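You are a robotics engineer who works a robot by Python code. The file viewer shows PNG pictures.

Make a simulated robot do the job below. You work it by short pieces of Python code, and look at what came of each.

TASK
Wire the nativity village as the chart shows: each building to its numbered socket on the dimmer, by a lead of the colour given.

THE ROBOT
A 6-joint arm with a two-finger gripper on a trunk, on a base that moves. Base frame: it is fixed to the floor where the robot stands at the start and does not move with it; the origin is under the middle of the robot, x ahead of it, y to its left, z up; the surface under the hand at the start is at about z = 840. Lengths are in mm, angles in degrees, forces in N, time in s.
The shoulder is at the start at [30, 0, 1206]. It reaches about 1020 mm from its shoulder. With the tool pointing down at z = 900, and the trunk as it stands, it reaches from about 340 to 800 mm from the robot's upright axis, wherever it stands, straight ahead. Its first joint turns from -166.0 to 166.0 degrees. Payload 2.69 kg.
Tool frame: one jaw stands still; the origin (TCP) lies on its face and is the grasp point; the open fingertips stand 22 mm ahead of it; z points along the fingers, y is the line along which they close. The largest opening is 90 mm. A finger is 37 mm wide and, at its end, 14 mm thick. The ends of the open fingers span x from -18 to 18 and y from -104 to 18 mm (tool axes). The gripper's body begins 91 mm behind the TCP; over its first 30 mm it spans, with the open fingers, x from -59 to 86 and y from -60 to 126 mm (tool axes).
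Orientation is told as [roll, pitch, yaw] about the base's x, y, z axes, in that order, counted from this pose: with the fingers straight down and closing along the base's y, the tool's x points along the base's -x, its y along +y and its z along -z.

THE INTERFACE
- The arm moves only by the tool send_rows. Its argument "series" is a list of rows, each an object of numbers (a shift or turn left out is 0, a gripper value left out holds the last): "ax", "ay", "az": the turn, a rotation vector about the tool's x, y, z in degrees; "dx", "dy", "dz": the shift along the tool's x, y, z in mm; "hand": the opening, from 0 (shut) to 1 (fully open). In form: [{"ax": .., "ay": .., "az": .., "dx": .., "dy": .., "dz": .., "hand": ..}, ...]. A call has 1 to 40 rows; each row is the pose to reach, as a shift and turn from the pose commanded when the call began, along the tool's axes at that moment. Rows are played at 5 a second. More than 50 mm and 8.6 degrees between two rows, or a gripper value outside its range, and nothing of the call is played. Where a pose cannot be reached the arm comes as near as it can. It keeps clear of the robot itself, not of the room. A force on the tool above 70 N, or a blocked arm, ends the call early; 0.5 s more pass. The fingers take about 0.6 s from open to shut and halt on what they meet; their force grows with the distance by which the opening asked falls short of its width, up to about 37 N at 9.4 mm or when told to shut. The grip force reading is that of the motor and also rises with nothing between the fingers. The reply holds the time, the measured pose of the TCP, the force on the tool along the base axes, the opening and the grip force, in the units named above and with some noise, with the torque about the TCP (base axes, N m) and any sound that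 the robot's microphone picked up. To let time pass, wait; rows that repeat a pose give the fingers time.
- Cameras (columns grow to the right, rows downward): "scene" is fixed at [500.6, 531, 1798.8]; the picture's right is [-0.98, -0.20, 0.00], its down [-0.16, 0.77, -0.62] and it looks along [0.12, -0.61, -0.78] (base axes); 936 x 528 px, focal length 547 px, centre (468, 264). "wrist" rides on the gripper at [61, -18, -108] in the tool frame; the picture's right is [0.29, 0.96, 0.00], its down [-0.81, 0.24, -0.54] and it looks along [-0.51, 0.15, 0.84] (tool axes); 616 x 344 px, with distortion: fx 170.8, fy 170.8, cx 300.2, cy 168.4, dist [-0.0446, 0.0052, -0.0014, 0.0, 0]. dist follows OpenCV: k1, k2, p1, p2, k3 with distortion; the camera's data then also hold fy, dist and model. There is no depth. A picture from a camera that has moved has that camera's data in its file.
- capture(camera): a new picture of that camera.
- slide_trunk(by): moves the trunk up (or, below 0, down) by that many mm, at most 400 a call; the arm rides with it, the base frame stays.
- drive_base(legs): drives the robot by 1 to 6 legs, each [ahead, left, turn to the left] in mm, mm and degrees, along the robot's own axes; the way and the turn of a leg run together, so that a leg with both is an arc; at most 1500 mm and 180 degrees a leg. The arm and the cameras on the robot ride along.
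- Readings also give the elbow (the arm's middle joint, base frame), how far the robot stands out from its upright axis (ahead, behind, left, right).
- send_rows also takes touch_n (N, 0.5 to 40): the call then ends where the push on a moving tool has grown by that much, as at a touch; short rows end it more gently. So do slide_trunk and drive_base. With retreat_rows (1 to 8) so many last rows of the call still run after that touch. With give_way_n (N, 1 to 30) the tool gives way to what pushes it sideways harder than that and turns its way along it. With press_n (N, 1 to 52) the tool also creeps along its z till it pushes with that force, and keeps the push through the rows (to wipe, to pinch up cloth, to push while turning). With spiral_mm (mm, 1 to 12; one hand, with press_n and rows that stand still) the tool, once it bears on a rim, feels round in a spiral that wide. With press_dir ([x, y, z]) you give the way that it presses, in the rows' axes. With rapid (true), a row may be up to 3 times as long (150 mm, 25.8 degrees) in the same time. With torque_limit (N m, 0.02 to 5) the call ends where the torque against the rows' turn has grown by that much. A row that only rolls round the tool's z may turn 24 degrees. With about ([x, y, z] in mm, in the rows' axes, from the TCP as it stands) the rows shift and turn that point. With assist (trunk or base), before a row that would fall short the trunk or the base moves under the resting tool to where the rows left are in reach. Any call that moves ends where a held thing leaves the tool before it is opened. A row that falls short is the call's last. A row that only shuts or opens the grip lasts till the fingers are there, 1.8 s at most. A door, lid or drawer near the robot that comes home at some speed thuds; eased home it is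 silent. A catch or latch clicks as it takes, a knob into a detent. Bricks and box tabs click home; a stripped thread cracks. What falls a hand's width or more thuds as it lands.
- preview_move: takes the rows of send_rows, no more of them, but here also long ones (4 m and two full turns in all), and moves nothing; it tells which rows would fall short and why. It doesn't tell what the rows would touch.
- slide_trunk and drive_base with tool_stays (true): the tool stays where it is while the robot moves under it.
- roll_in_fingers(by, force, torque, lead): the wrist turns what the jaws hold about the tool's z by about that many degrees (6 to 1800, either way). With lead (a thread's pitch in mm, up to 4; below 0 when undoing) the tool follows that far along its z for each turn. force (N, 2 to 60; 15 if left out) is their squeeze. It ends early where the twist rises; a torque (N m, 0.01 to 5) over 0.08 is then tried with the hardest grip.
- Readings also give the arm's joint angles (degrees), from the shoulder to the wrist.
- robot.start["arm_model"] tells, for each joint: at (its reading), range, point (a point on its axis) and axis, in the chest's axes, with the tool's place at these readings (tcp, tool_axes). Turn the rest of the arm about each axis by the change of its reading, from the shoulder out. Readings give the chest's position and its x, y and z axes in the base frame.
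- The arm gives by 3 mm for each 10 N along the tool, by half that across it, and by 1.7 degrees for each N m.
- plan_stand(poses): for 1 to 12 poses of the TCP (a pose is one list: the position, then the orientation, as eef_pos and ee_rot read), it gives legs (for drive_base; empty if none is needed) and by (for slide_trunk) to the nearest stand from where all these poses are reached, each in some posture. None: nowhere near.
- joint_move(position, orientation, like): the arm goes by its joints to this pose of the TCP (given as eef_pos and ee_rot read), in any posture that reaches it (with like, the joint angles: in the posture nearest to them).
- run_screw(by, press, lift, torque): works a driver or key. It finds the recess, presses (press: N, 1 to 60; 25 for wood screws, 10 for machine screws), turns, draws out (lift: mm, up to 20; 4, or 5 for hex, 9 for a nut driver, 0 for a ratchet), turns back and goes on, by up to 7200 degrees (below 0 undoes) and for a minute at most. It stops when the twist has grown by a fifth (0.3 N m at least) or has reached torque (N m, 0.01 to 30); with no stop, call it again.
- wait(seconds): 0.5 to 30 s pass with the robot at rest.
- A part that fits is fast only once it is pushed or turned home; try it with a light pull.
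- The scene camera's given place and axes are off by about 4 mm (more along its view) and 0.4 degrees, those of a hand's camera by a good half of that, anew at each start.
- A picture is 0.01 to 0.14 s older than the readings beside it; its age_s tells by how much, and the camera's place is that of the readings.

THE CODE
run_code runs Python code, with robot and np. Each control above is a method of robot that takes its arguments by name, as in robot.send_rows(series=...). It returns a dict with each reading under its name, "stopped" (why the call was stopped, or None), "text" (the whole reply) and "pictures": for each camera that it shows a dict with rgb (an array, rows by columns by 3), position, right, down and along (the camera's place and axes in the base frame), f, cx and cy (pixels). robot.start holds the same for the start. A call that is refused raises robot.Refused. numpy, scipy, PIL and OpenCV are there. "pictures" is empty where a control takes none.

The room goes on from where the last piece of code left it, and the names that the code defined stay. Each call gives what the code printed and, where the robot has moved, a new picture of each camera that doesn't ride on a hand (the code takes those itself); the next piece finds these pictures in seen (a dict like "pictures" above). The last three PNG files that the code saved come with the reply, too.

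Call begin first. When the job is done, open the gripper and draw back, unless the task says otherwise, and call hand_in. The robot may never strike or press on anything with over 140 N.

Request:
begin()

```text
The code runs in /workdir/runs/start0.
time: 0.0
eef_pos: [329.8, -306.1, 1293.9]
ee_rot: [0.1, 0.1, -0.1]
force: [0.6, 0.7, 0.5]
torque: [-0.02, 0.02, 0.01]
opening: 89.9
finger_force: 0.0
joint angles: [45.4, 2.5, 0.0, 105.3, 0.0, 72.2, -45.4]
elbow: [69.8, -39.5, 1611.7]
trunk travel left (down, up): [-275.0, 265.0]
robot x, y, heading: [4.2, 1.3, 0.2]
stands out: [403.0, 270.0, 270.0, 412.0]
chest position: [1.7, -1.1, 1205.4]
chest axes: [[1.0, 0.0, -0.0015], [0.0, 1.0, 0.0012], [0.0015, -0.0012, 1.0]]
at 0 s; pictures: scene
```

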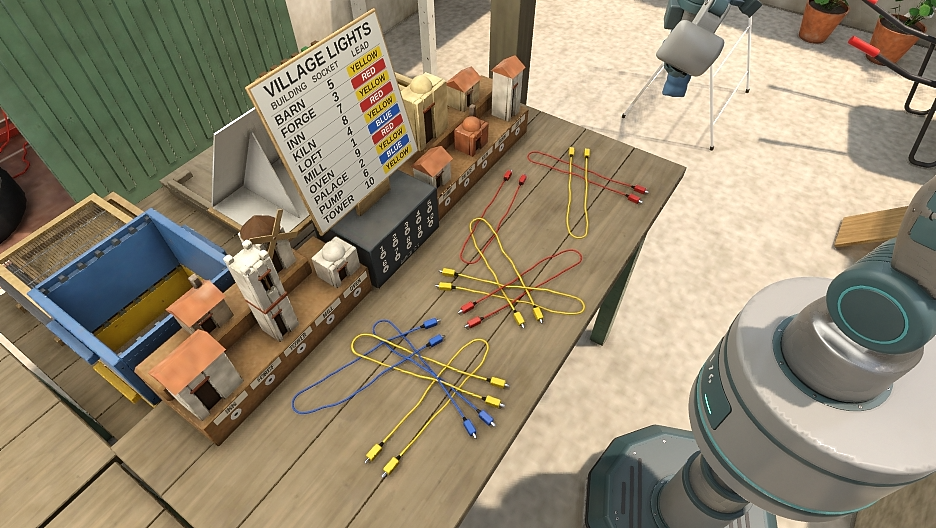

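```python
import json, cv2
from PIL import Image
print({k:v for k,v in robot.start.items() if k not in('pictures',)})
p=robot.start['pictures']['scene']
print({k:v for k,v in p.items() if k!='rgb'})
Image.fromarray(p['rgb']).crop((230,0,580,300)).resize((1400,1200),Image.LANCZOS).save('a.png')
Image.fromarray(p['rgb']).crop((280,120,680,500)).resize((1400,1330),Image.LANCZOS).save('b.png')
r=robot.capture(camera='wrist')
w=r['pictures']['wrist']
print({k:v for k,v in w.items() if k!='rgb'})
Image.fromarray(w['rgb']).resize((1232,688),Image.LANCZOS).save('c.png')
```

```text
{'stopped': None, 'text': 'time: 0.0\neef_pos: [329.8, -306.1, 1293.9]\nee_rot: [0.1, 0.1, -0.1]\nforce: [0.6, 0.7, 0.5]\ntorque: [-0.02, 0.02, 0.01]\nopening: 89.9\nfinger_force: 0.0\njoint angles: [45.4, 2.5, 0.0, 105.3, 0.0, 72.2, -45.4]\nelbow: [69.8, -39.5, 1611.7]\ntrunk travel left (down, up): [-275.0, 265.0]\nrobot x, y, heading: [4.2, 1.3, 0.2]\nstands out: [403.0, 270.0, 270.0, 412.0]\nchest position: [1.7, -1.1, 1205.4]\nchest axes: [[1.0, 0.0, -0.0015], [0.0, 1.0, 0.0012], [0.0015, -0.0012, 1.0]]', 'time': 0.0, 'eef_pos': [329.8, -306.1, 1293.9], 'ee_rot': [0.1, 0.1, -0.1], 'force': [0.6, 0.7, 0.5], 'torque': [-0.02, 0.02, 0.01], 'opening': 89.9, 'finger_force': 0.0, 'joint angles': [45.4, 2.5, 0.0, 105.3, 0.0, 72.2, -45.4], 'elbow': [69.8, -39.5, 1611.7], 'trunk travel left (down, up)': [-275.0, 265.0], 'robot x, y, heading': [4.2, 1.3, 0.2], 'stands out': [403.0, 270.0, 270.0, 412.0], 'chest position': [1.7, -1.1, 1205.4], 'chest axes': [[1.0, 0.0, -0.0015], [0.0, 1.0, 0.0012], [0.0015, -0.0012, 1.0]], 'arm_model': {'at': [45.43, 2.54, 0.0, 105.28, 0.01, 72.15, -45.44], 'range': [[-164.0, 164.0], [-84.0, 118.0], [0.0, 0.0], [2.0, 147.0], [-164.0, 164.0], [-115.0, 115.0], [-172.0, 172.0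]], 'point': [[28.4, 1.2, -172.4], [28.2, 1.4, 0.7], [31.7, -2.3, 122.3], [67.9, -39.0, 404.3], [156.4, -128.9, 405.5], [326.6, -301.7, 328.1], [326.8, -301.8, 258.1]], 'axis': [[0.0015, -0.0012, -1.0], [0.7124, 0.7018, 0.0003], [0.0, 0.0, 0.0], [0.7124, 0.7018, 0.0003], [0.6686, -0.6786, -0.3041], [0.7124, 0.7017, 0.0004], [0.0021, -0.0015, -1.0]], 'slides': [False, False, False, False, False, False, False], 'tcp': [327.1, -302.0, 90.1], 'tool_axes': [[-1.0, 0.0, -0.0021], [0.0, 1.0, -0.0015], [0.0021, -0.0015, -1.0]]}}
{'position': array([ 500.6,  531. , 1798.8]), 'right': array([-0.98  , -0.1991,  0.    ]), 'down': array([-0.1557,  0.7666, -0.623 ]), 'along': array([ 0.124 , -0.6105, -0.7822]), 'f': 547.3, 'cx': 468.0, 'cy': 264.0, 'age_s': 0.105}
{'position': array([ 271.6, -322.9, 1402.7]), 'right': array([-0.2895,  0.9572,  0.001 ]), 'down': array([0.8088, 0.2441, 0.535 ]), 'along': array([ 0.5119,  0.1557, -0.8448]), 'f': 170.8, 'cx': 300.2, 'cy': 168.4, 'fy': 170.8, 'dist': array([-0.0446,  0.0052, -0.0014,  0.    ,  0.    ]), 'model': 'radial', 'age_s': 0.04}
at 0 s; pictures: a.png, b.png, c.png
```

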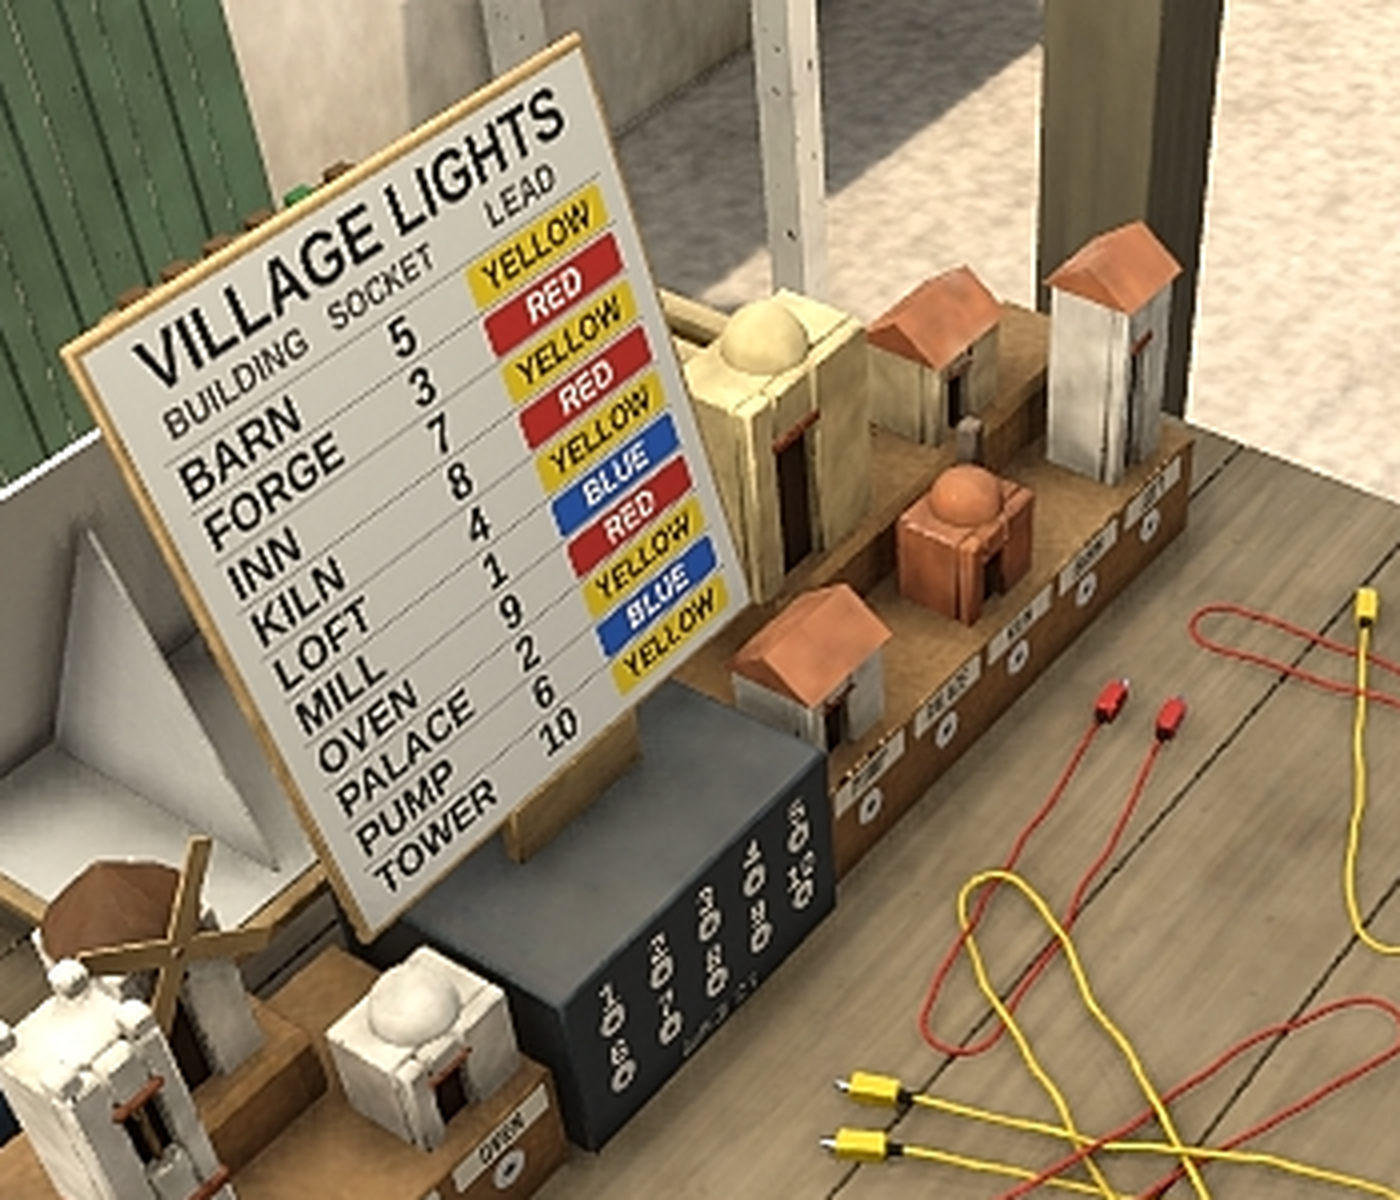

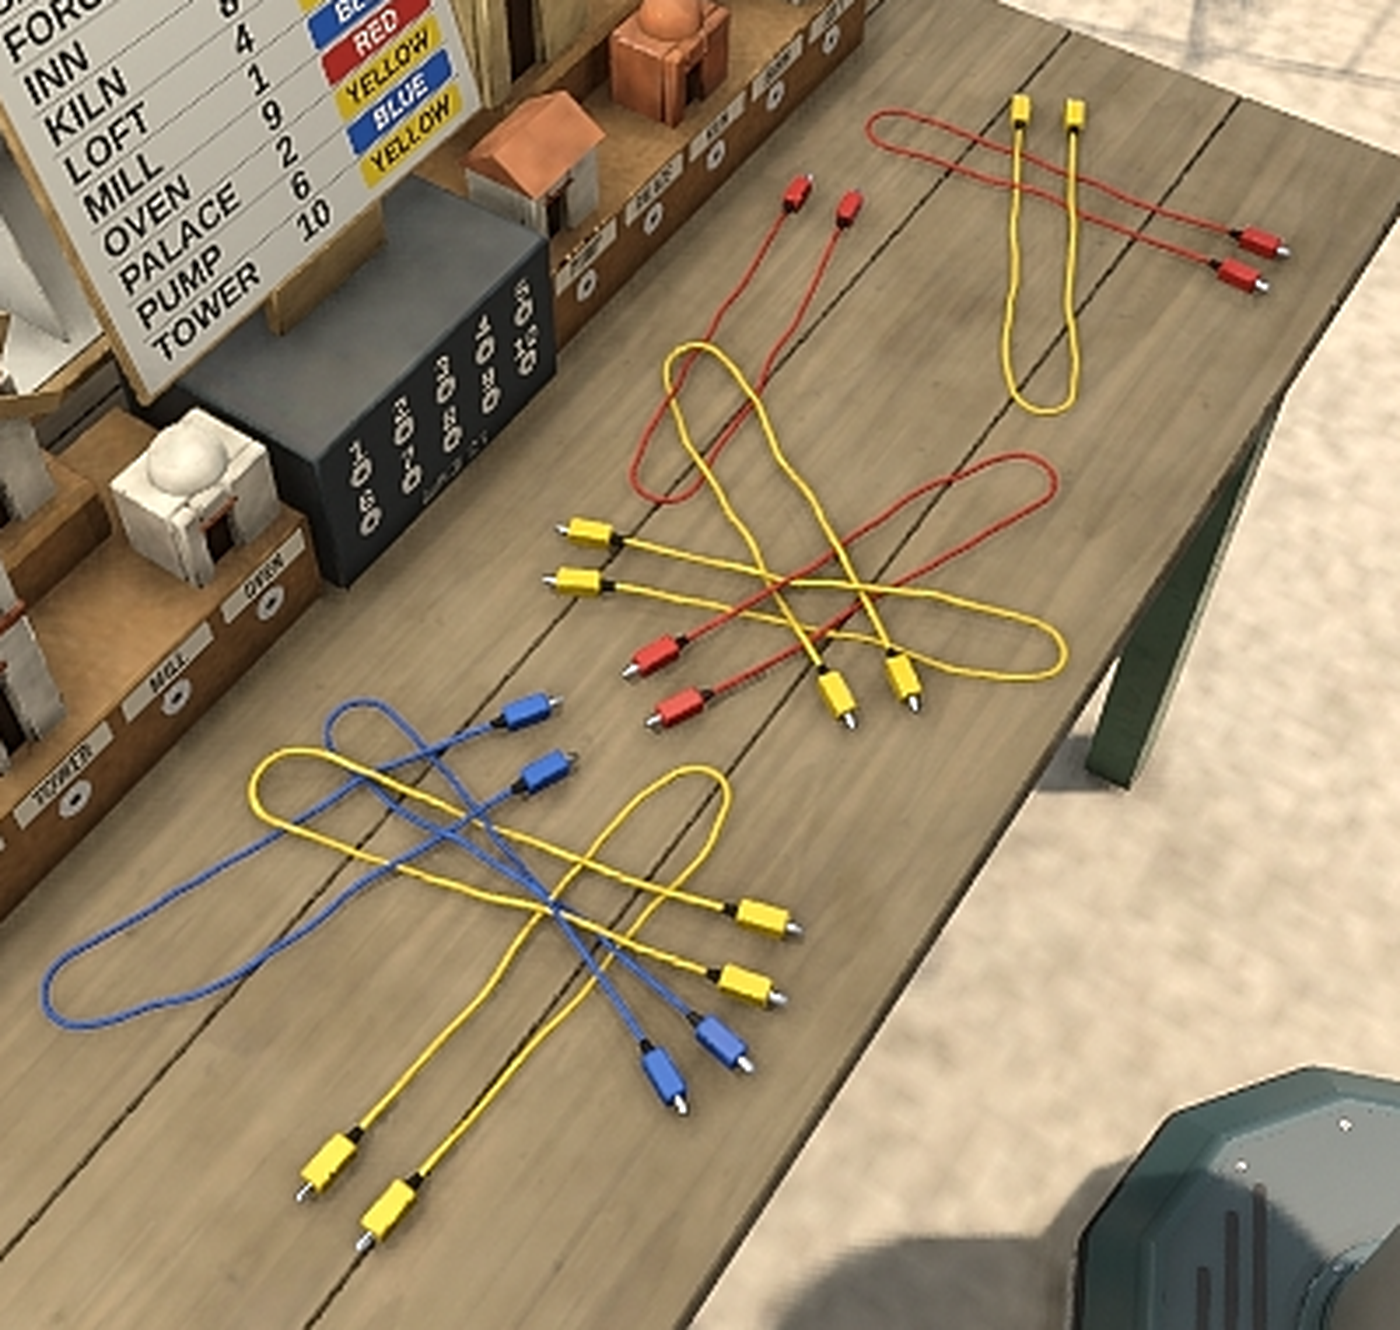

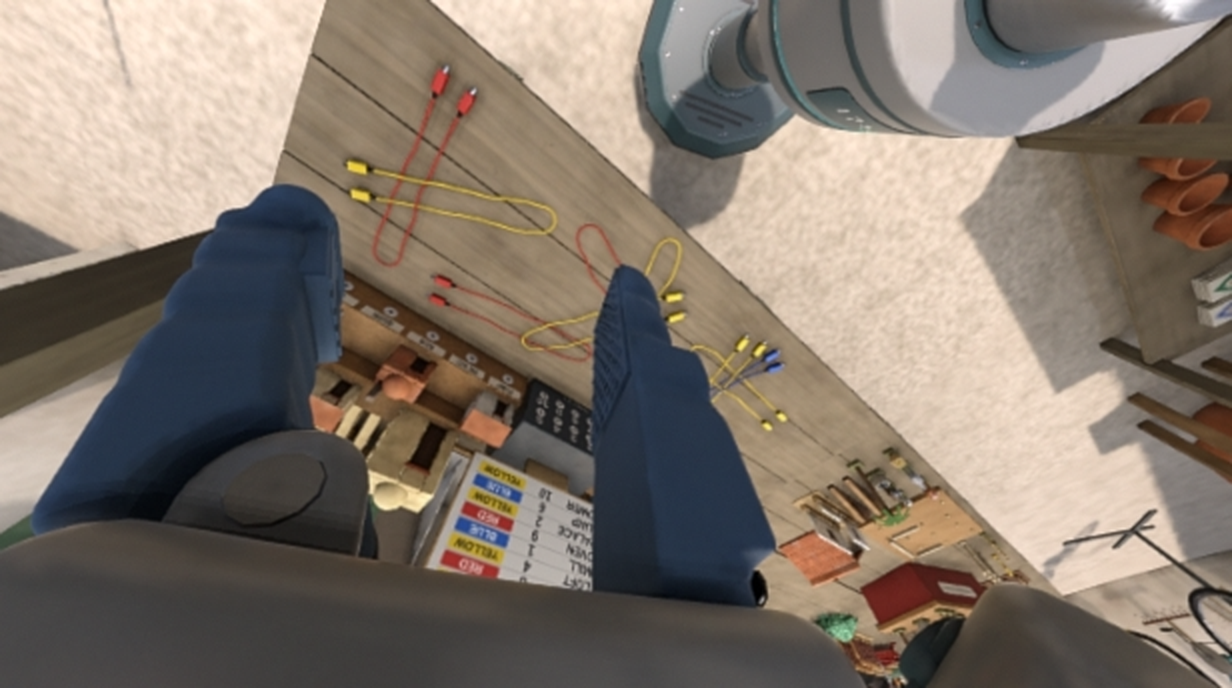

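```python
src = r'''
import numpy as np, cv2
from PIL import Image, ImageDraw
from scipy.spatial.transform import Rotation as Rot
R0=np.diag([-1.,1.,-1.])
def rpy2R(rpy): return Rot.from_euler('xyz',rpy,degrees=True).as_matrix()@R0
def R2rpy(R): return Rot.from_matrix(R@R0.T).as_euler('xyz',degrees=True)
def camR(c):
    M=np.array([c['right'],c['down'],c['along']],float)
    u,s,vt=np.linalg.svd(M); return u@vt
def proj(c,P):
    P=np.asarray(P,float); q=(P-np.array(c['position']))@camR(c).T
    x=q[...,0]/q[...,2]; y=q[...,1]/q[...,2]
    if 'dist' in c:
        k1,k2,p1,p2,k3=c['dist']; r2=x*x+y*y
        rad=1+k1*r2+k2*r2*r2+k3*r2**3
        x,y=x*rad+2*p1*x*y+p2*(r2+2*x*x), y*rad+p1*(r2+2*y*y)+2*p2*x*y
    u=c['f']*x+c['cx']; v=c.get('fy',c['f'])*y+c['cy']
    bad=q[...,2]<=1e-3
    u=np.where(bad,-1e4,u); v=np.where(bad,-1e4,v)
    return np.stack([u,v],-1)
def ray(c,uv):
    uv=np.asarray(uv,float)
    xd=(uv[...,0]-c['cx'])/c['f']; yd=(uv[...,1]-c['cy'])/c.get('fy',c['f'])
    x,y=xd.copy(),yd.copy()
    if 'dist' in c:
        k1,k2,p1,p2,k3=c['dist']
        for i in range(30):
            r2=x*x+y*y; rad=1+k1*r2+k2*r2*r2+k3*r2**3
            x,y=(xd-2*p1*x*y-p2*(r2+2*x*x))/rad,(yd-p1*(r2+2*y*y)-2*p2*x*y)/rad
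    d=np.stack([x,y,np.ones_like(x)],-1)@camR(c)
    return d/np.linalg.norm(d,axis=-1,keepdims=True)
def onplane(c,uv,p0,n):
    d=ray(c,uv); o=np.array(c['position'],float); n=np.array(n,float)
    t=((np.array(p0)-o)@n)/(d@n)
    return o+d*np.asarray(t)[...,None]
def onz(c,uv,z): return onplane(c,uv,[0,0,z],[0,0,1])
def tri(obs):
    A=np.zeros((3,3));b=np.zeros(3)
    for c,uv in obs:
        d=ray(c,uv); M=np.eye(3)-np.outer(d,d); A+=M; b+=M@np.array(c['position'])
    P=np.linalg.solve(A,b)
    return P,[np.round(proj(c,P)-uv,1) for c,uv in obs]
def rectify(c,o,eu,ev,W,H,s):
    # pixel (i,j) -> o+eu*i/s+ev*j/s
    I,J=np.meshgrid(np.arange(int(W*s))/s,np.arange(int(H*s))/s)
    P=np.array(o,float)+I[...,None]*np.array(eu,float)+J[...,None]*np.array(ev,float)
    uv=proj(c,P).astype(np.float32)
    return cv2.remap(c['rgb'],uv[...,0],uv[...,1],cv2.INTER_CUBIC)
def topview(c,x0,x1,y0,y1,z,s=1.5,grid=50,name=None):
    # robot's view: up=+x, left=+y
    im=rectify(c,[x1,y1,z],[0,-1,0],[-1,0,0],y1-y0,x1-x0,s)
    im=Image.fromarray(im); d=ImageDraw.Draw(im)
    if grid:
        for x in range(int(np.ceil(x0/grid)*grid),int(x1)+1,grid):
            d.text((2,(x1-x)*s-5),str(x),fill=(255,255,255))
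            for y in range(int(np.ceil(y0/grid)*grid),int(y1)+1,grid):
                u,v=(y1-y)*s,(x1-x)*s
                d.line([u-3,v,u+3,v],fill=(255,255,255)); d.line([u,v-3,u,v+3],fill=(255,255,255))
        for y in range(int(np.ceil(y0/grid)*grid),int(y1)+1,grid):
            d.text(((y1-y)*s-8,2),str(y),fill=(255,255,255))
    if name: im.save(name)
    return im
def show(c,name,box=None,s=2,rot=False):
    im=Image.fromarray(c['rgb'])
    if box: im=im.crop(box)
    im=im.resize((int(im.width*s),int(im.height*s)),Image.BICUBIC)
    if rot: im=im.rotate(180)
    im.save(name); return im
'''
open('geo.py','w').write(src); exec(src)
S0=robot.start['pictures']['scene']; W0=w
topview(S0,200,800,-600,600,843,1.4,name='a.png')
print(tri([(S0,np.array([640.5,189.])),(W0,np.array([220.5,41.]))]))
print(tri([(S0,np.array([571.6,151.])),(W0,np.array([180,97.5]))]))
print(tri([(S0,np.array([497.5,381.8])),(W0,np.array([371,172.]))]))
```

```text
(array([ 280.25102955, -541.31442247,  840.91887958]), [array([-1.8, -0.9]), array([ 0.8, -1.7])])
(array([ 461.87124732, -650.97331575,  845.98751374]), [array([-1.3, -1.7]), array([ 1.3, -1.3])])
(array([542.61626342,  54.08387759, 843.69638787]), [array([-1.3, -0.9]), array([ 0.5, -0.6])])
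at 0 s; pictures: a.png
```

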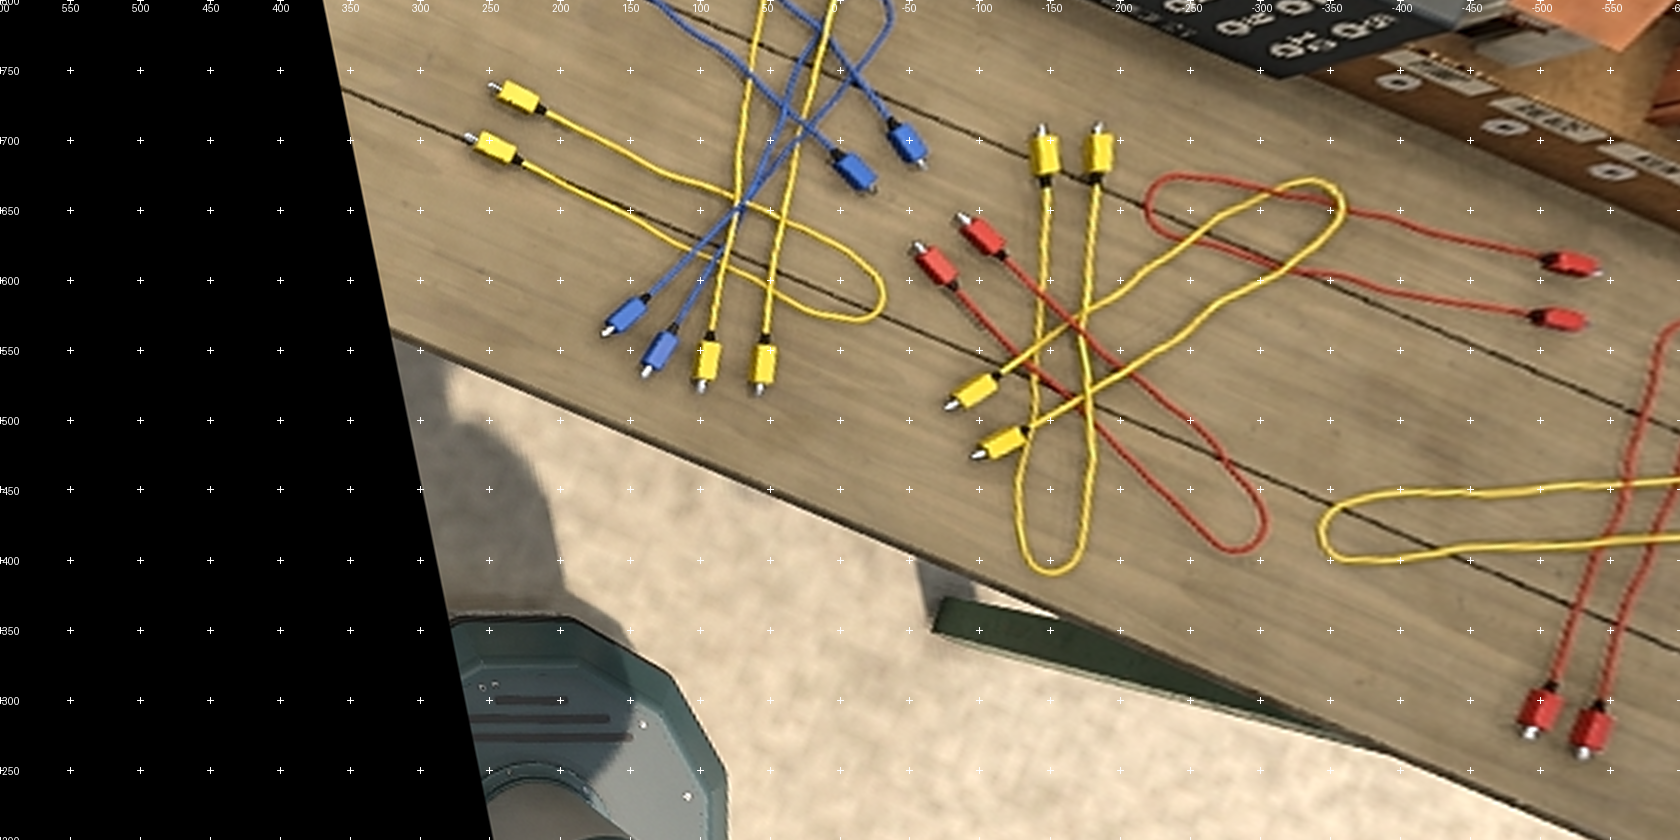

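```python
src2=r'''
TH=np.radians(-23.07)
def setframe(th):
    global TH,EU,EV,EZ,TF
    TH=th; EU=np.array([np.cos(TH),np.sin(TH),0]); EV=np.array([-np.sin(TH),np.cos(TH),0]); EZ=np.array([0,0,1.]); TF=np.array([EU,EV,EZ]).T
setframe(TH)
def T2B(p): return np.asarray(p,float)@TF.T
def B2T(p): return np.asarray(p,float)@TF
def tview(c,u0,u1,v0,v1,z,s=1.5,grid=50,name=None):
    im=rectify(c,T2B([u1,v1,z]),-EV,-EU,v1-v0,u1-u0,s)
    im=Image.fromarray(im); d=ImageDraw.Draw(im)
    if grid:
        for x in range(int(np.ceil(u0/grid)*grid),int(u1)+1,grid):
            d.text((2,(u1-x)*s-5),str(x),fill=(255,255,255))
            for y in range(int(np.ceil(v0/grid)*grid),int(v1)+1,grid):
                a,b=(v1-y)*s,(u1-x)*s
                d.line([a-2,b,a+2,b],fill=(255,255,255)); d.line([a,b-2,a,b+2],fill=(255,255,255))
        for y in range(int(np.ceil(v0/grid)*grid),int(v1)+1,grid):
            d.text(((v1-y)*s-8,2),str(y),fill=(255,255,255))
    if name: im.save(name)
    return im
def fview(c,u,v0,v1,z0,z1,s=3,grid=20,name=None):
    im=rectify(c,T2B([u,v1,z1]),-EV,-EZ,v1-v0,z1-z0,s)
    im=Image.fromarray(im); d=ImageDraw.Draw(im)
    if grid:
        for x in range(int(np.ceil(z0/grid)*grid),int(z1)+1,grid):
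            d.text((2,(z1-x)*s-5),str(x),fill=(0,255,255))
            for y in range(int(np.ceil(v0/grid)*grid),int(v1)+1,grid):
                a,b=(v1-y)*s,(z1-x)*s
                d.line([a-1,b,a+1,b],fill=(0,255,255)); d.line([a,b-1,a,b+1],fill=(0,255,255))
        for y in range(int(np.ceil(v0/grid)*grid),int(v1)+1,grid):
            d.text(((v1-y)*s-8,2),str(y),fill=(0,255,255))
    if name: im.save(name)
    return im
'''
open('geo2.py','w').write(src2); exec(src2)
tview(S0,350,1000,-560,720,840,1.3,name='a.png')
for uv in [(219,445),(377,288),(438,229),(527,131)]:
    print(B2T(onz(S0,np.array(uv,float),838)))
```

```text
[817.6589297  643.86821889 838.        ]
[811.27751318 221.19000412 838.        ]
[804.92191478   7.56478369 838.        ]
[ 819.61626075 -428.34403184  838.        ]
at 0 s; pictures: a.png
```

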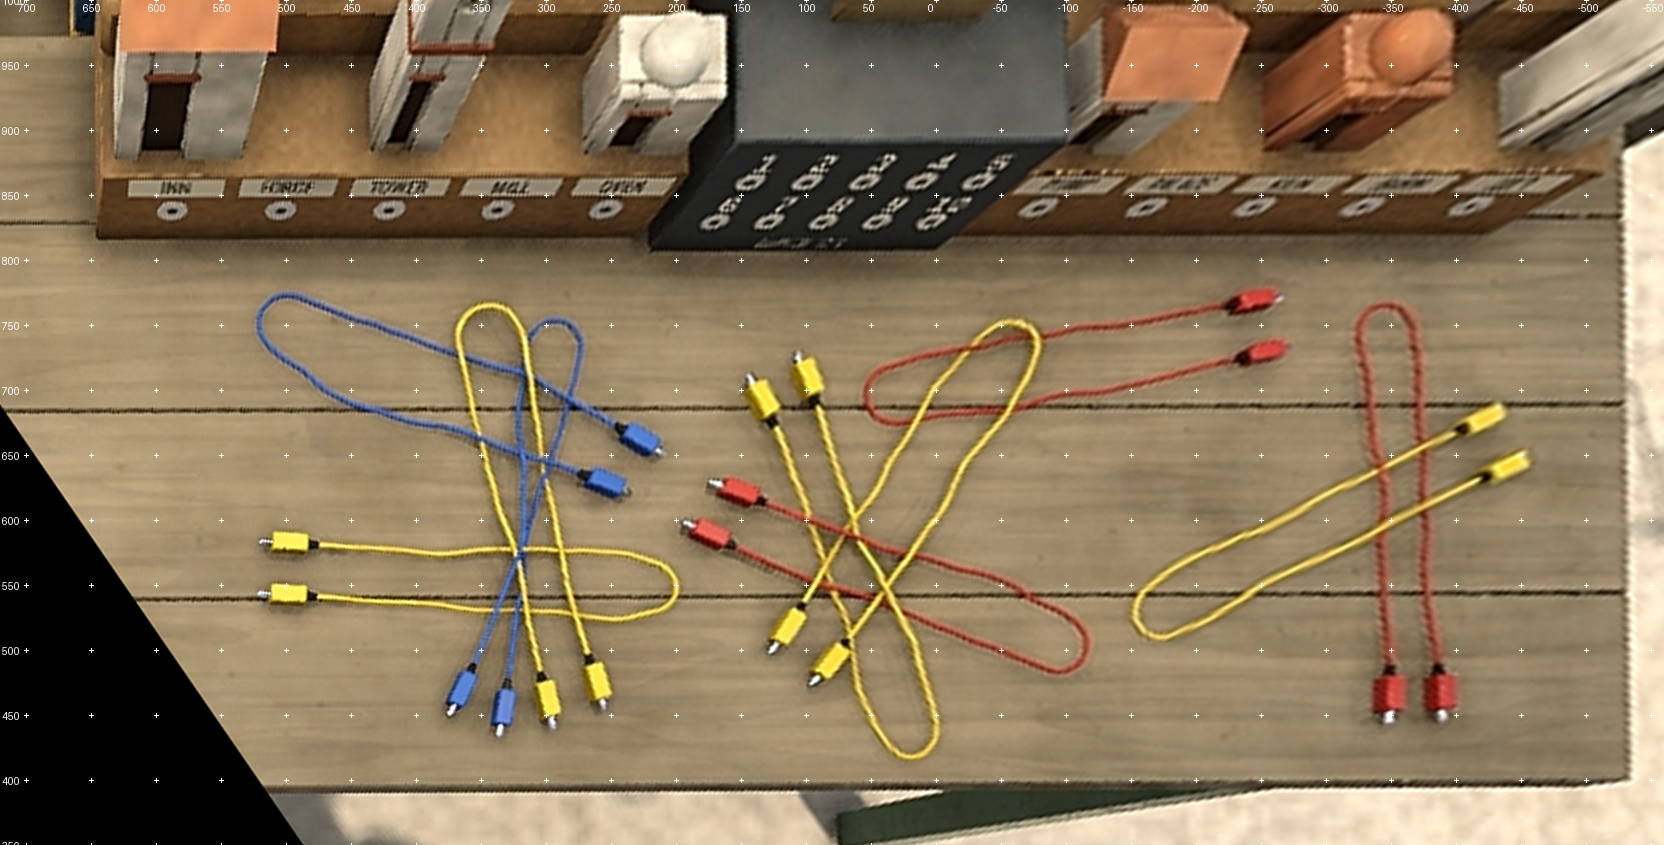

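```python
fview(S0,819,-450,660,820,960,1.5,name='a.png',grid=50)
fview(S0,808,-20,240,830,960,5,name='b.png')
tview(S0,400,800,100,560,845,3,name='c.png',grid=0)
```

```text
at 0 s; pictures: a.png, b.png, c.png
```

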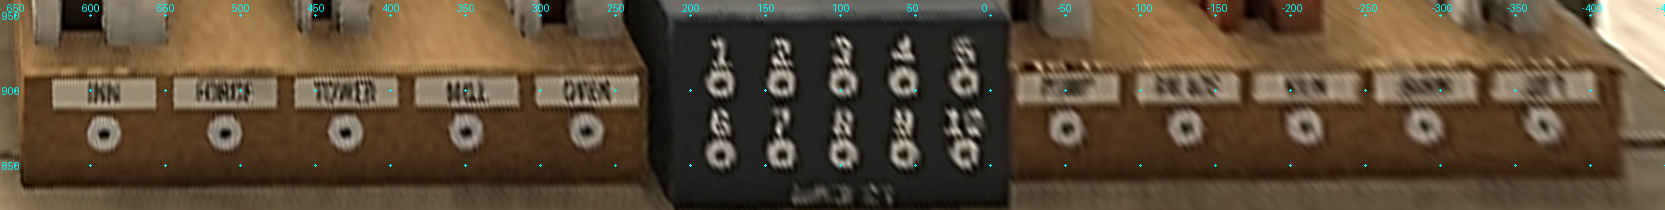

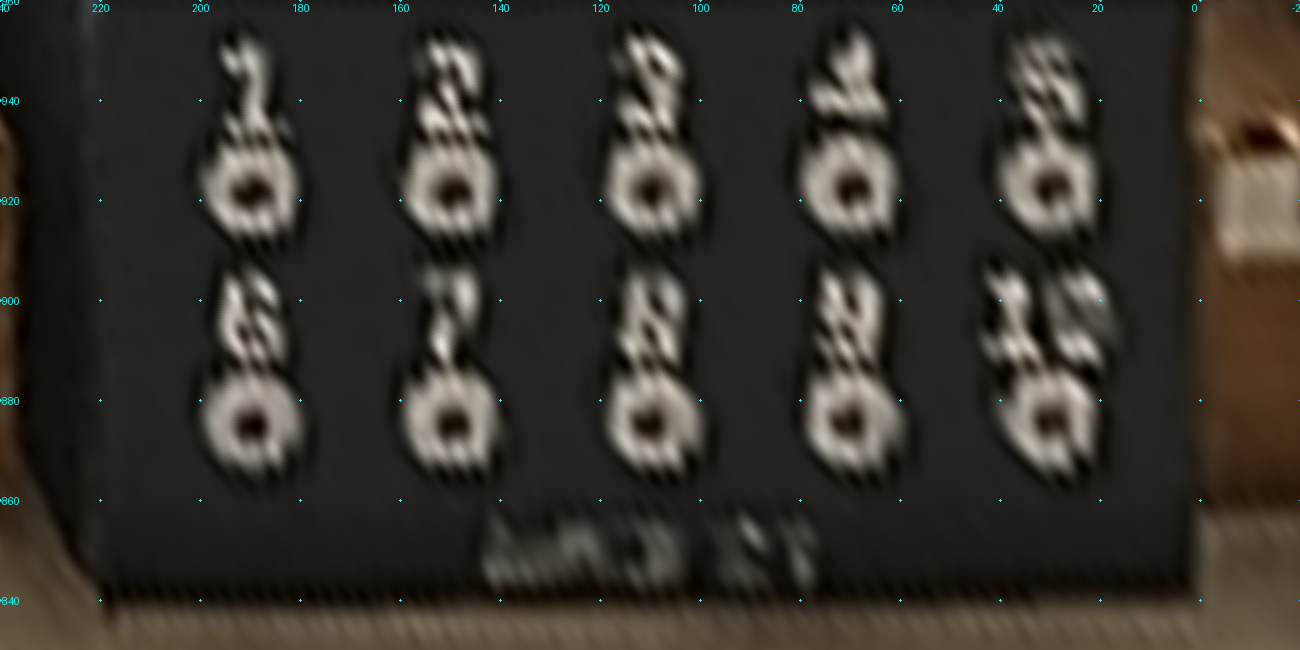

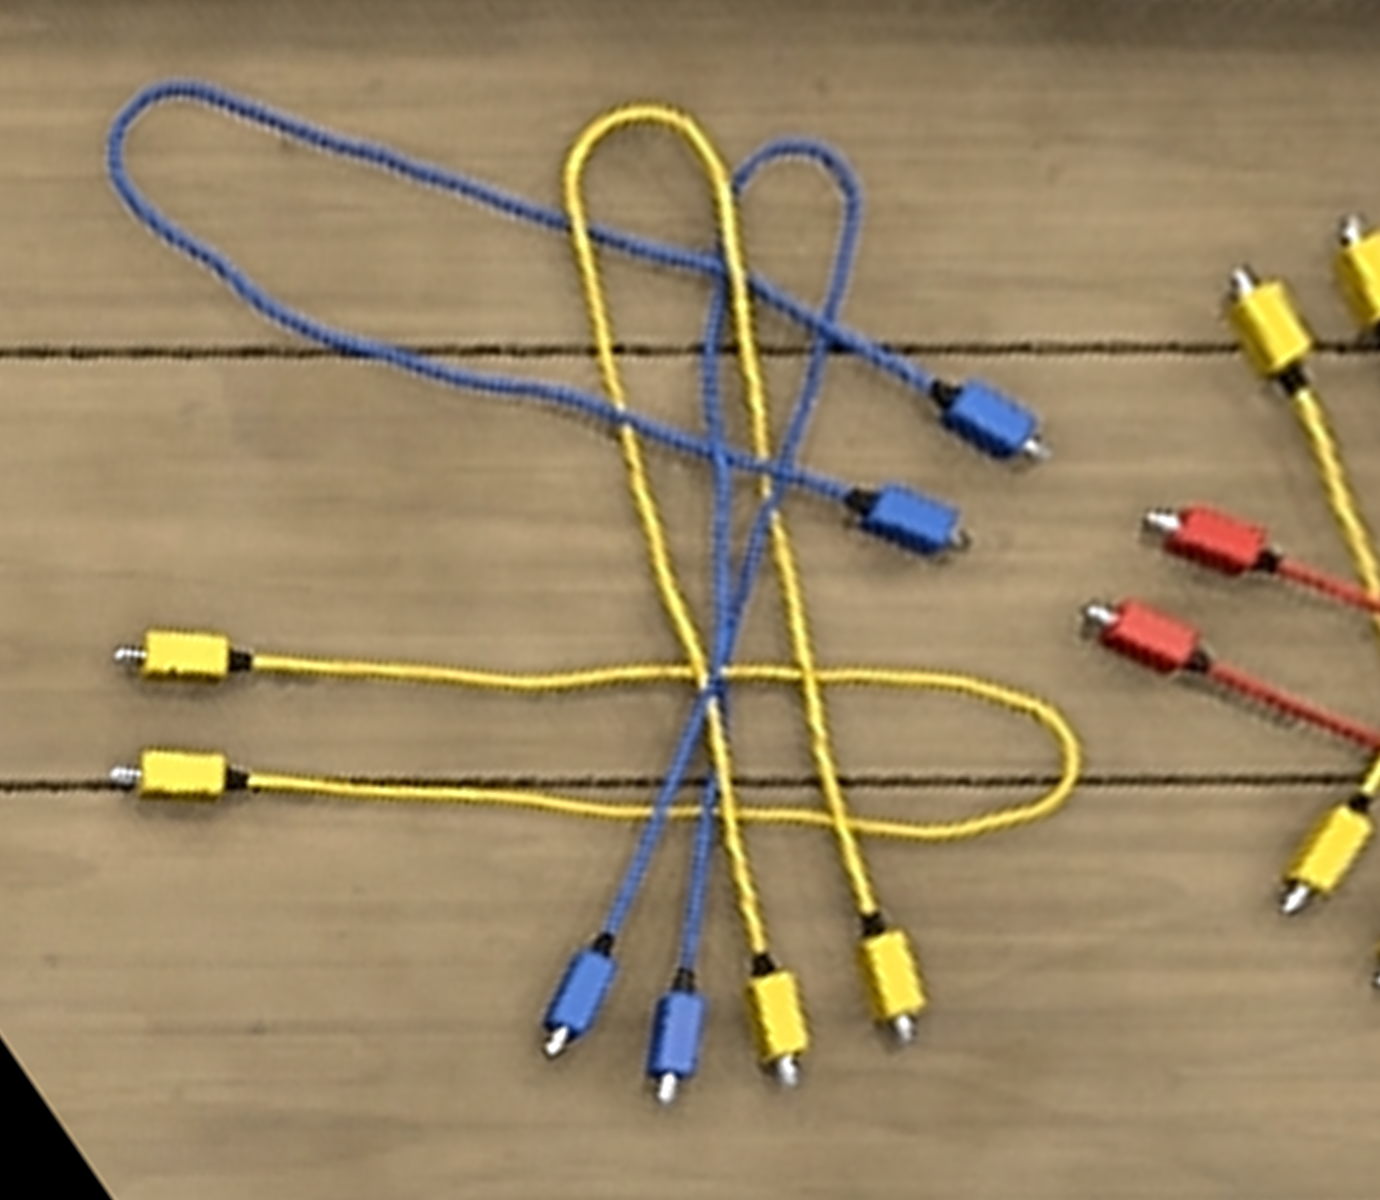

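```python
src3=r'''
from scipy.spatial.transform import Slerp
from scipy.optimize import least_squares
AM=robot.start['arm_model']
class St: pass
st=St(); st.r=robot.start; st.p=np.array(robot.start['eef_pos']); st.R=rpy2R(robot.start['ee_rot']); st.hand=1.0
def meas(r=None):
    r=r or st.r
    return np.array(r['eef_pos'],float),rpy2R(r['ee_rot'])
def sync():
    st.p,st.R=meas()
def toolR(yaw,tilt,roll=0):
    # table frame: yaw = heading of 'forward' (-x of tool) from +u towards +v ; tilt leans the hand back
    return TF@Rot.from_euler('z',yaw,degrees=True).as_matrix()@Rot.from_euler('x',roll,degrees=True).as_matrix()@Rot.from_euler('y',-tilt,degrees=True).as_matrix()@R0
def mkrow(p,R,hand=None):
    d=st.R.T@(np.asarray(p)-st.p); a=Rot.from_matrix(st.R.T@R).as_rotvec(degrees=True)
    row=dict(dx=float(d[0]),dy=float(d[1]),dz=float(d[2]),ax=float(a[0]),ay=float(a[1]),az=float(a[2]))
    if hand is not None: row['hand']=float(hand)
    return row
def interp(p0,R0_,p1,R1,step=30,astep=6):
    ang=np.degrees(Rot.from_matrix(R0_.T@R1).magnitude()); n=int(max(1,np.ceil(np.linalg.norm(p1-p0)/step),np.ceil(ang/astep)))
    rv=Rot.from_matrix(R0_.T@R1).as_rotvec()
    return [(p0+(p1-p0)*k/n,R0_@Rot.from_rotvec(rv*k/n).as_matrix()) for k in range(1,n+1)]
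def brief(r=None):
    r=r or st.r
    p,R=meas(r); M=TF.T@R
    f=-M[:,0]; y=M[:,1]
    yaw=np.degrees(np.arctan2(-y[0],y[1])); tilt=np.degrees(np.arctan2(f[2],-M[2,2]))
    print('t%.0f T'%r['time'],np.round(B2T(p),1),'yaw %.1f tilt %.1f roll %.1f'%(yaw,tilt,np.degrees(np.arcsin(y[2]))),'F',np.round(B2T(r['force']),1),'open',r['opening'],'gf',r['finger_force'],'q',np.round(r['joint angles']).astype(int).tolist(),'STOP:'+str(r['stopped']) if r['stopped'] else '')
    known=('time','eef_pos','ee_rot','force','torque','opening','finger_force','joint angles','elbow','trunk travel','robot x','stands out','chest')
    ex=[l for l in r['text'].split('\n') if not l.startswith(known)]
    if ex: print('   >>',' | '.join(ex))
def play(poses,hand=None,quiet=False,**kw):
    poses=list(poses)
    while poses:
        ch=[]
        for q in poses[:40]:
            if np.degrees(Rot.from_matrix(st.R.T@q[1]).magnitude())>150: break
            ch.append(q)
        poses=poses[len(ch):]
        r=robot.send_rows(series=[mkrow(p,R,hand) for p,R in ch],**kw); st.r=r
        if hand is not None: st.hand=hand
        st.p,st.R=np.array(ch[-1][0],float),ch[-1][1]
        pm,Rm=meas()
        err=np.linalg.norm(pm-st.p); aerr=np.degrees(Rot.from_matrix(st.R.T@Rm).magnitude())
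        if r['stopped'] or err>8 or aerr>3:
            print('!! stopped/short',r['stopped'],round(err,1),round(aerr,1)); sync(); brief(); st.ok=False
            return r
    st.ok=True
    if not quiet: brief()
    return r
def go(pT,R=None,hand=None,step=30,astep=6,hold=0,**kw):
    R=st.R if R is None else R
    ps=interp(st.p,st.R,T2B(pT),R,step,astep)
    return play(ps+[ps[-1]]*hold,hand,**kw)
def grip(h,n=1,quiet=False):
    return play([(st.p,st.R)]*n,hand=h,quiet=quiet)
def cap(cam='wrist'):
    r=robot.capture(camera=cam); c=r['pictures'][cam]
    c['tcp']=np.array(st.r['eef_pos']) if 'eef_pos' not in r else np.array(r['eef_pos'])
    c['rpy']=np.array(st.r['ee_rot']) if 'ee_rot' not in r else np.array(r['ee_rot'])
    return c
# kinematics
JI=[0,1,3,4,5,6]
def fk(q,chest,full=False):
    M=np.eye(3); t=np.zeros(3); pts=[]
    for i in JI:
        a=np.array(AM['axis'][i]); a=a/np.linalg.norm(a); p=np.array(AM['point'][i])
        pts.append(M@p+t)
        Ri=Rot.from_rotvec(a*np.radians(q[i]-AM['at'][i])).as_matrix()
        t=t+M@(p-Ri@p); M=M@Ri
    P=M@np.array(AM['tcp'])+t; R=M@np.array(AM['tool_axes']).T
    cp,cR=chest
    if full: return cp+cR@P,cR@R,[cp+cR@x for x in pts]
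    return cp+cR@P,cR@R
def chest(r=None):
    r=r or st.r
    return np.array(r['chest position']),np.array(r['chest axes']).T
def ik(p,R,q0,ch):
    q0=np.array(q0,float)
    def f(x):
        q=q0.copy(); q[JI]=x; P,M=fk(q,ch)
        return np.r_[P-p,300*Rot.from_matrix(R.T@M).as_rotvec()]
    s=least_squares(f,q0[JI],method='lm'); q=q0.copy(); q[JI]=s.x
    return q,np.linalg.norm(s.fun)
def checkpath(poses,ch=None,q=None,verbose=True):
    ch=ch or chest(); q=np.array(st.r['joint angles'] if q is None else q,float); Q=[];E=[]
    for p,R in poses:
        q,e=ik(p,R,q,ch); Q.append(q);E.append(e)
    Q=np.array(Q); rg=np.array(AM['range'])
    marg=np.minimum(Q-rg[:,0],rg[:,1]-Q)[:,JI].min(0)
    if verbose: print('path: err %.1f margins'%max(E),np.round(marg),'end',np.round(Q[-1]),'maxstep',np.round(np.abs(np.diff(Q,axis=0)).max() if len(Q)>1 else 0))
    return Q,max(E),marg
'''
open('mot.py','w').write(src3); exec(src3)
ims=[]
for h in (0.5,0.3,0.16,0.0):
    grip(h,3); c=cap(); ims.append(c['rgb'])
print(st.r.keys())
Image.fromarray(np.vstack([np.hstack(ims[:2]),np.hstack(ims[2:])])).resize((1848,1032),Image.BICUBIC).save('a.png')
print(robot.capture(camera='wrist').keys())
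```

```text
t2 T [ 421.5 -151.1 1294.1] yaw 23.0 tilt -0.2 roll 0.1 F [-0.2  0.9  0.2] open 45.0 gf 0.1 q [45, 2, 0, 105, 0, 72, -46] 
   >> mean force: [0.05, 0.13, -0.06] | joints allow a turn about the tool's z of: [210.0, -120.0]
t3 T [ 421.7 -151.2 1294.5] yaw 23.0 tilt -0.2 roll 0.2 F [-0.7 -0.6 -0.3] open 27.3 gf 0.1 q [45, 2, 0, 105, 0, 73, -46] 
   >> mean force: [-0.01, 0.09, -0.05] | joints allow a turn about the tool's z of: [210.0, -120.0]
t4 T [ 421.4 -150.8 1294.2] yaw 23.1 tilt -0.2 roll 0.2 F [ 0.5 -0.7 -0.7] open 14.2 gf 0.0 q [45, 2, 0, 105, 0, 73, -45] 
   >> mean force: [-0.17, 0.14, 0.13] | joints allow a turn about the tool's z of: [210.0, -120.0]
t5 T [ 421.6 -151.1 1293.9] yaw 23.2 tilt -0.1 roll -0.2 F [-0.1 -0.4 -0.2] open 0.0 gf 27.6 q [45, 2, 0, 106, 0, 72, -45] 
   >> mean force: [0.1, 0.06, -0.02] | joints allow a turn about the tool's z of: [210.0, -120.0]
dict_keys(['stopped', 'text', 'time', 'eef_pos', 'ee_rot', 'force', 'mean force', 'torque', 'opening', 'finger_force', 'joint angles', 'elbow', "joints allow a turn about the tool's z of", 'trunk travel left (down, up)', 'robot x, y, heading', 'stands out', 'chest position', 'chest axes', 'pictures'])
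dict_keys(['stopped', 'text', 'taken', 'pictures'])
at 5 s; pictures: scene, a.png
```

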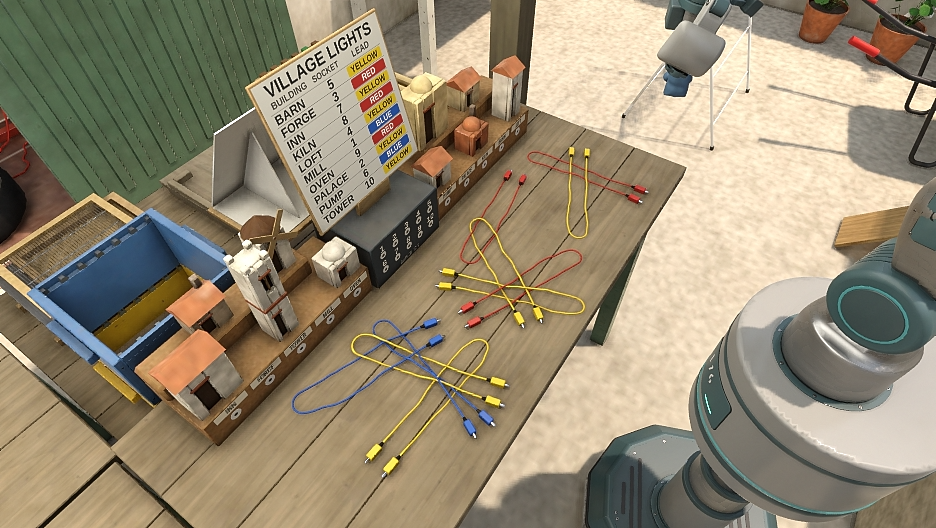

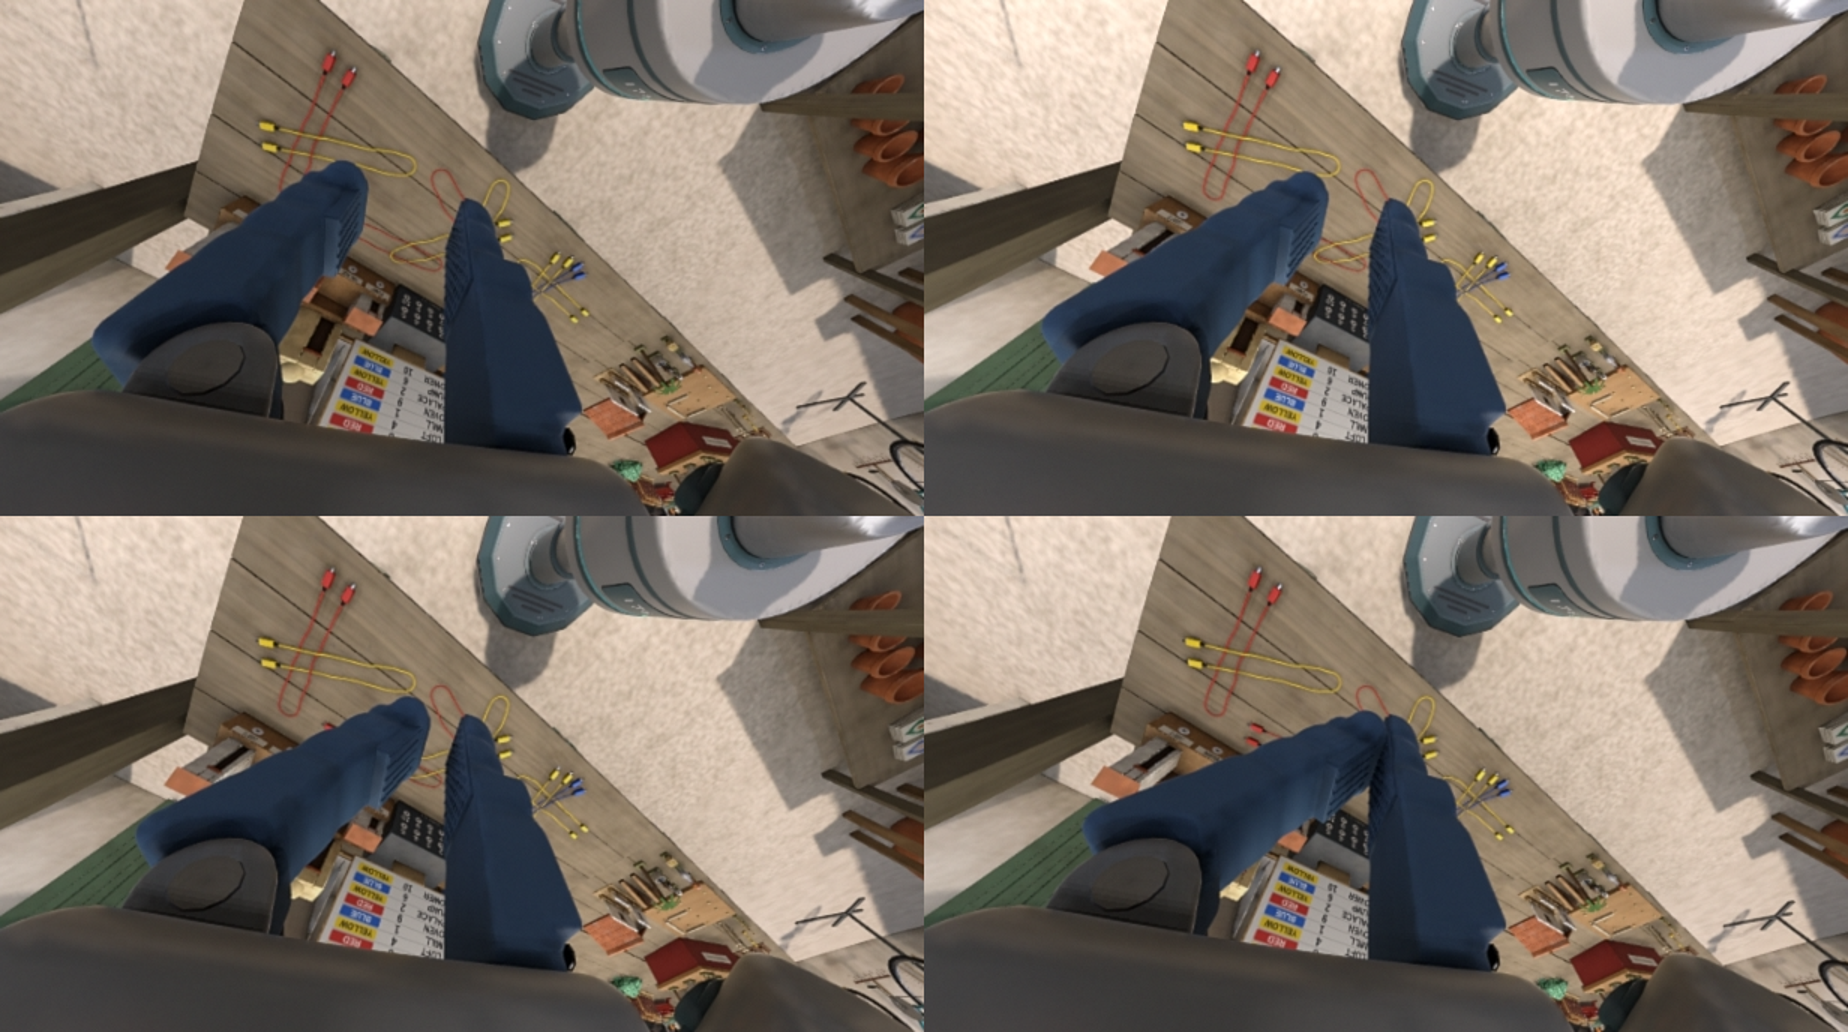

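```python
Rc=camR(S0)
Pn=np.array(S0['position'])+Rc[2]*400+Rc[0]*(-40)
# tool z along picture-left ; tool x towards/away the camera
z=-Rc[0]; x=Rc[2]; y=np.cross(z,x); Ra=np.array([x,y,z]).T
print(Pn,B2T(Pn),R2rpy(Ra))
ps=interp(st.p,st.R,Pn,Ra)
Q,e,m=checkpath(ps); print(np.round(Q[::4]))
for q in Q[::6]: print(np.round(fk(q,chest(),True)[2][2]),np.round(fk(q,chest(),True)[2][4]))
```

```text
[ 589.40713733  294.75545731 1485.90735322] [ 426.76883053  502.14531606 1485.90735322] [-90.00016328 -51.46537304 101.48269209]
path: err 0.0 margins [121.  62.  22.  32.  45.  73.] end [ -37.    2.    0.  113. -132.   35.   99.] maxstep 16.0
[[  43.   -1.    0.  108.    2.   70.  -45.]
 [  31.  -13.    0.  117.    8.   58.  -42.]
 [  12.  -21.    0.  122.    6.   43.  -31.]
 [  -8.  -21.    0.  125.  -18.   26.   -3.]
 [ -25.  -15.    0.  123.  -75.   21.   53.]
 [ -34.   -4.    0.  118. -119.   30.   90.]]
[  56.  -24. 1612.] [ 325. -277. 1540.]
[ -48.   32. 1605.] [ 298. -109. 1563.]
[ -80.  -16. 1598.] [ 290.   39. 1550.]
[   2.  -16. 1612.] [ 315.  168. 1514.]
at 5 s; pictures: none, as the robot has not moved
```

```python
play(ps,hand=0.16)
G1=cap('scene'); pm,Rm=meas()
def toolview(c,pm,Rm,axis,off,a0,a1,z0,z1,s=5,name=None):
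    # plane of tool 'axis'=off ; horizontal = z (tip to the left), vertical = other axis
    o=1-axis
    O=pm+Rm[:,axis]*off+Rm[:,2]*z1+Rm[:,o]*a1
    im=Image.fromarray(rectify(c,O,-Rm[:,2],-Rm[:,o],z1-z0,a1-a0,s)); d=ImageDraw.Draw(im)
    for z in range(z0,z1+1,10):
        d.text(((z1-z)*s-6,2),str(z),fill=(255,0,0))
        for a in range(a0,a1+1,10):
            d.point([((z1-z)*s+i,(a1-a)*s+j) for i in(-1,0,1) for j in(-1,0,1)],fill=(255,0,0))
    for a in range(a0,a1+1,10): d.text((2,(a1-a)*s-5),str(a),fill=(255,0,0))
    if name: im.save(name)
    return im
toolview(G1,pm,Rm,0,0,-110,140,-240,50,4,'a.png')
```

```text
t11 T [ 424.5  505.2 1484.7] yaw 34.5 tilt 90.1 roll -38.7 F [ 0.1 -0.8 -0.4] open 14.2 gf 0.0 q [-38, 2, 0, 114, -132, 36, 99] 
   >> joints allow a turn about the tool's z of: [70.0, -270.0]
at 11 s; pictures: scene, a.png
```

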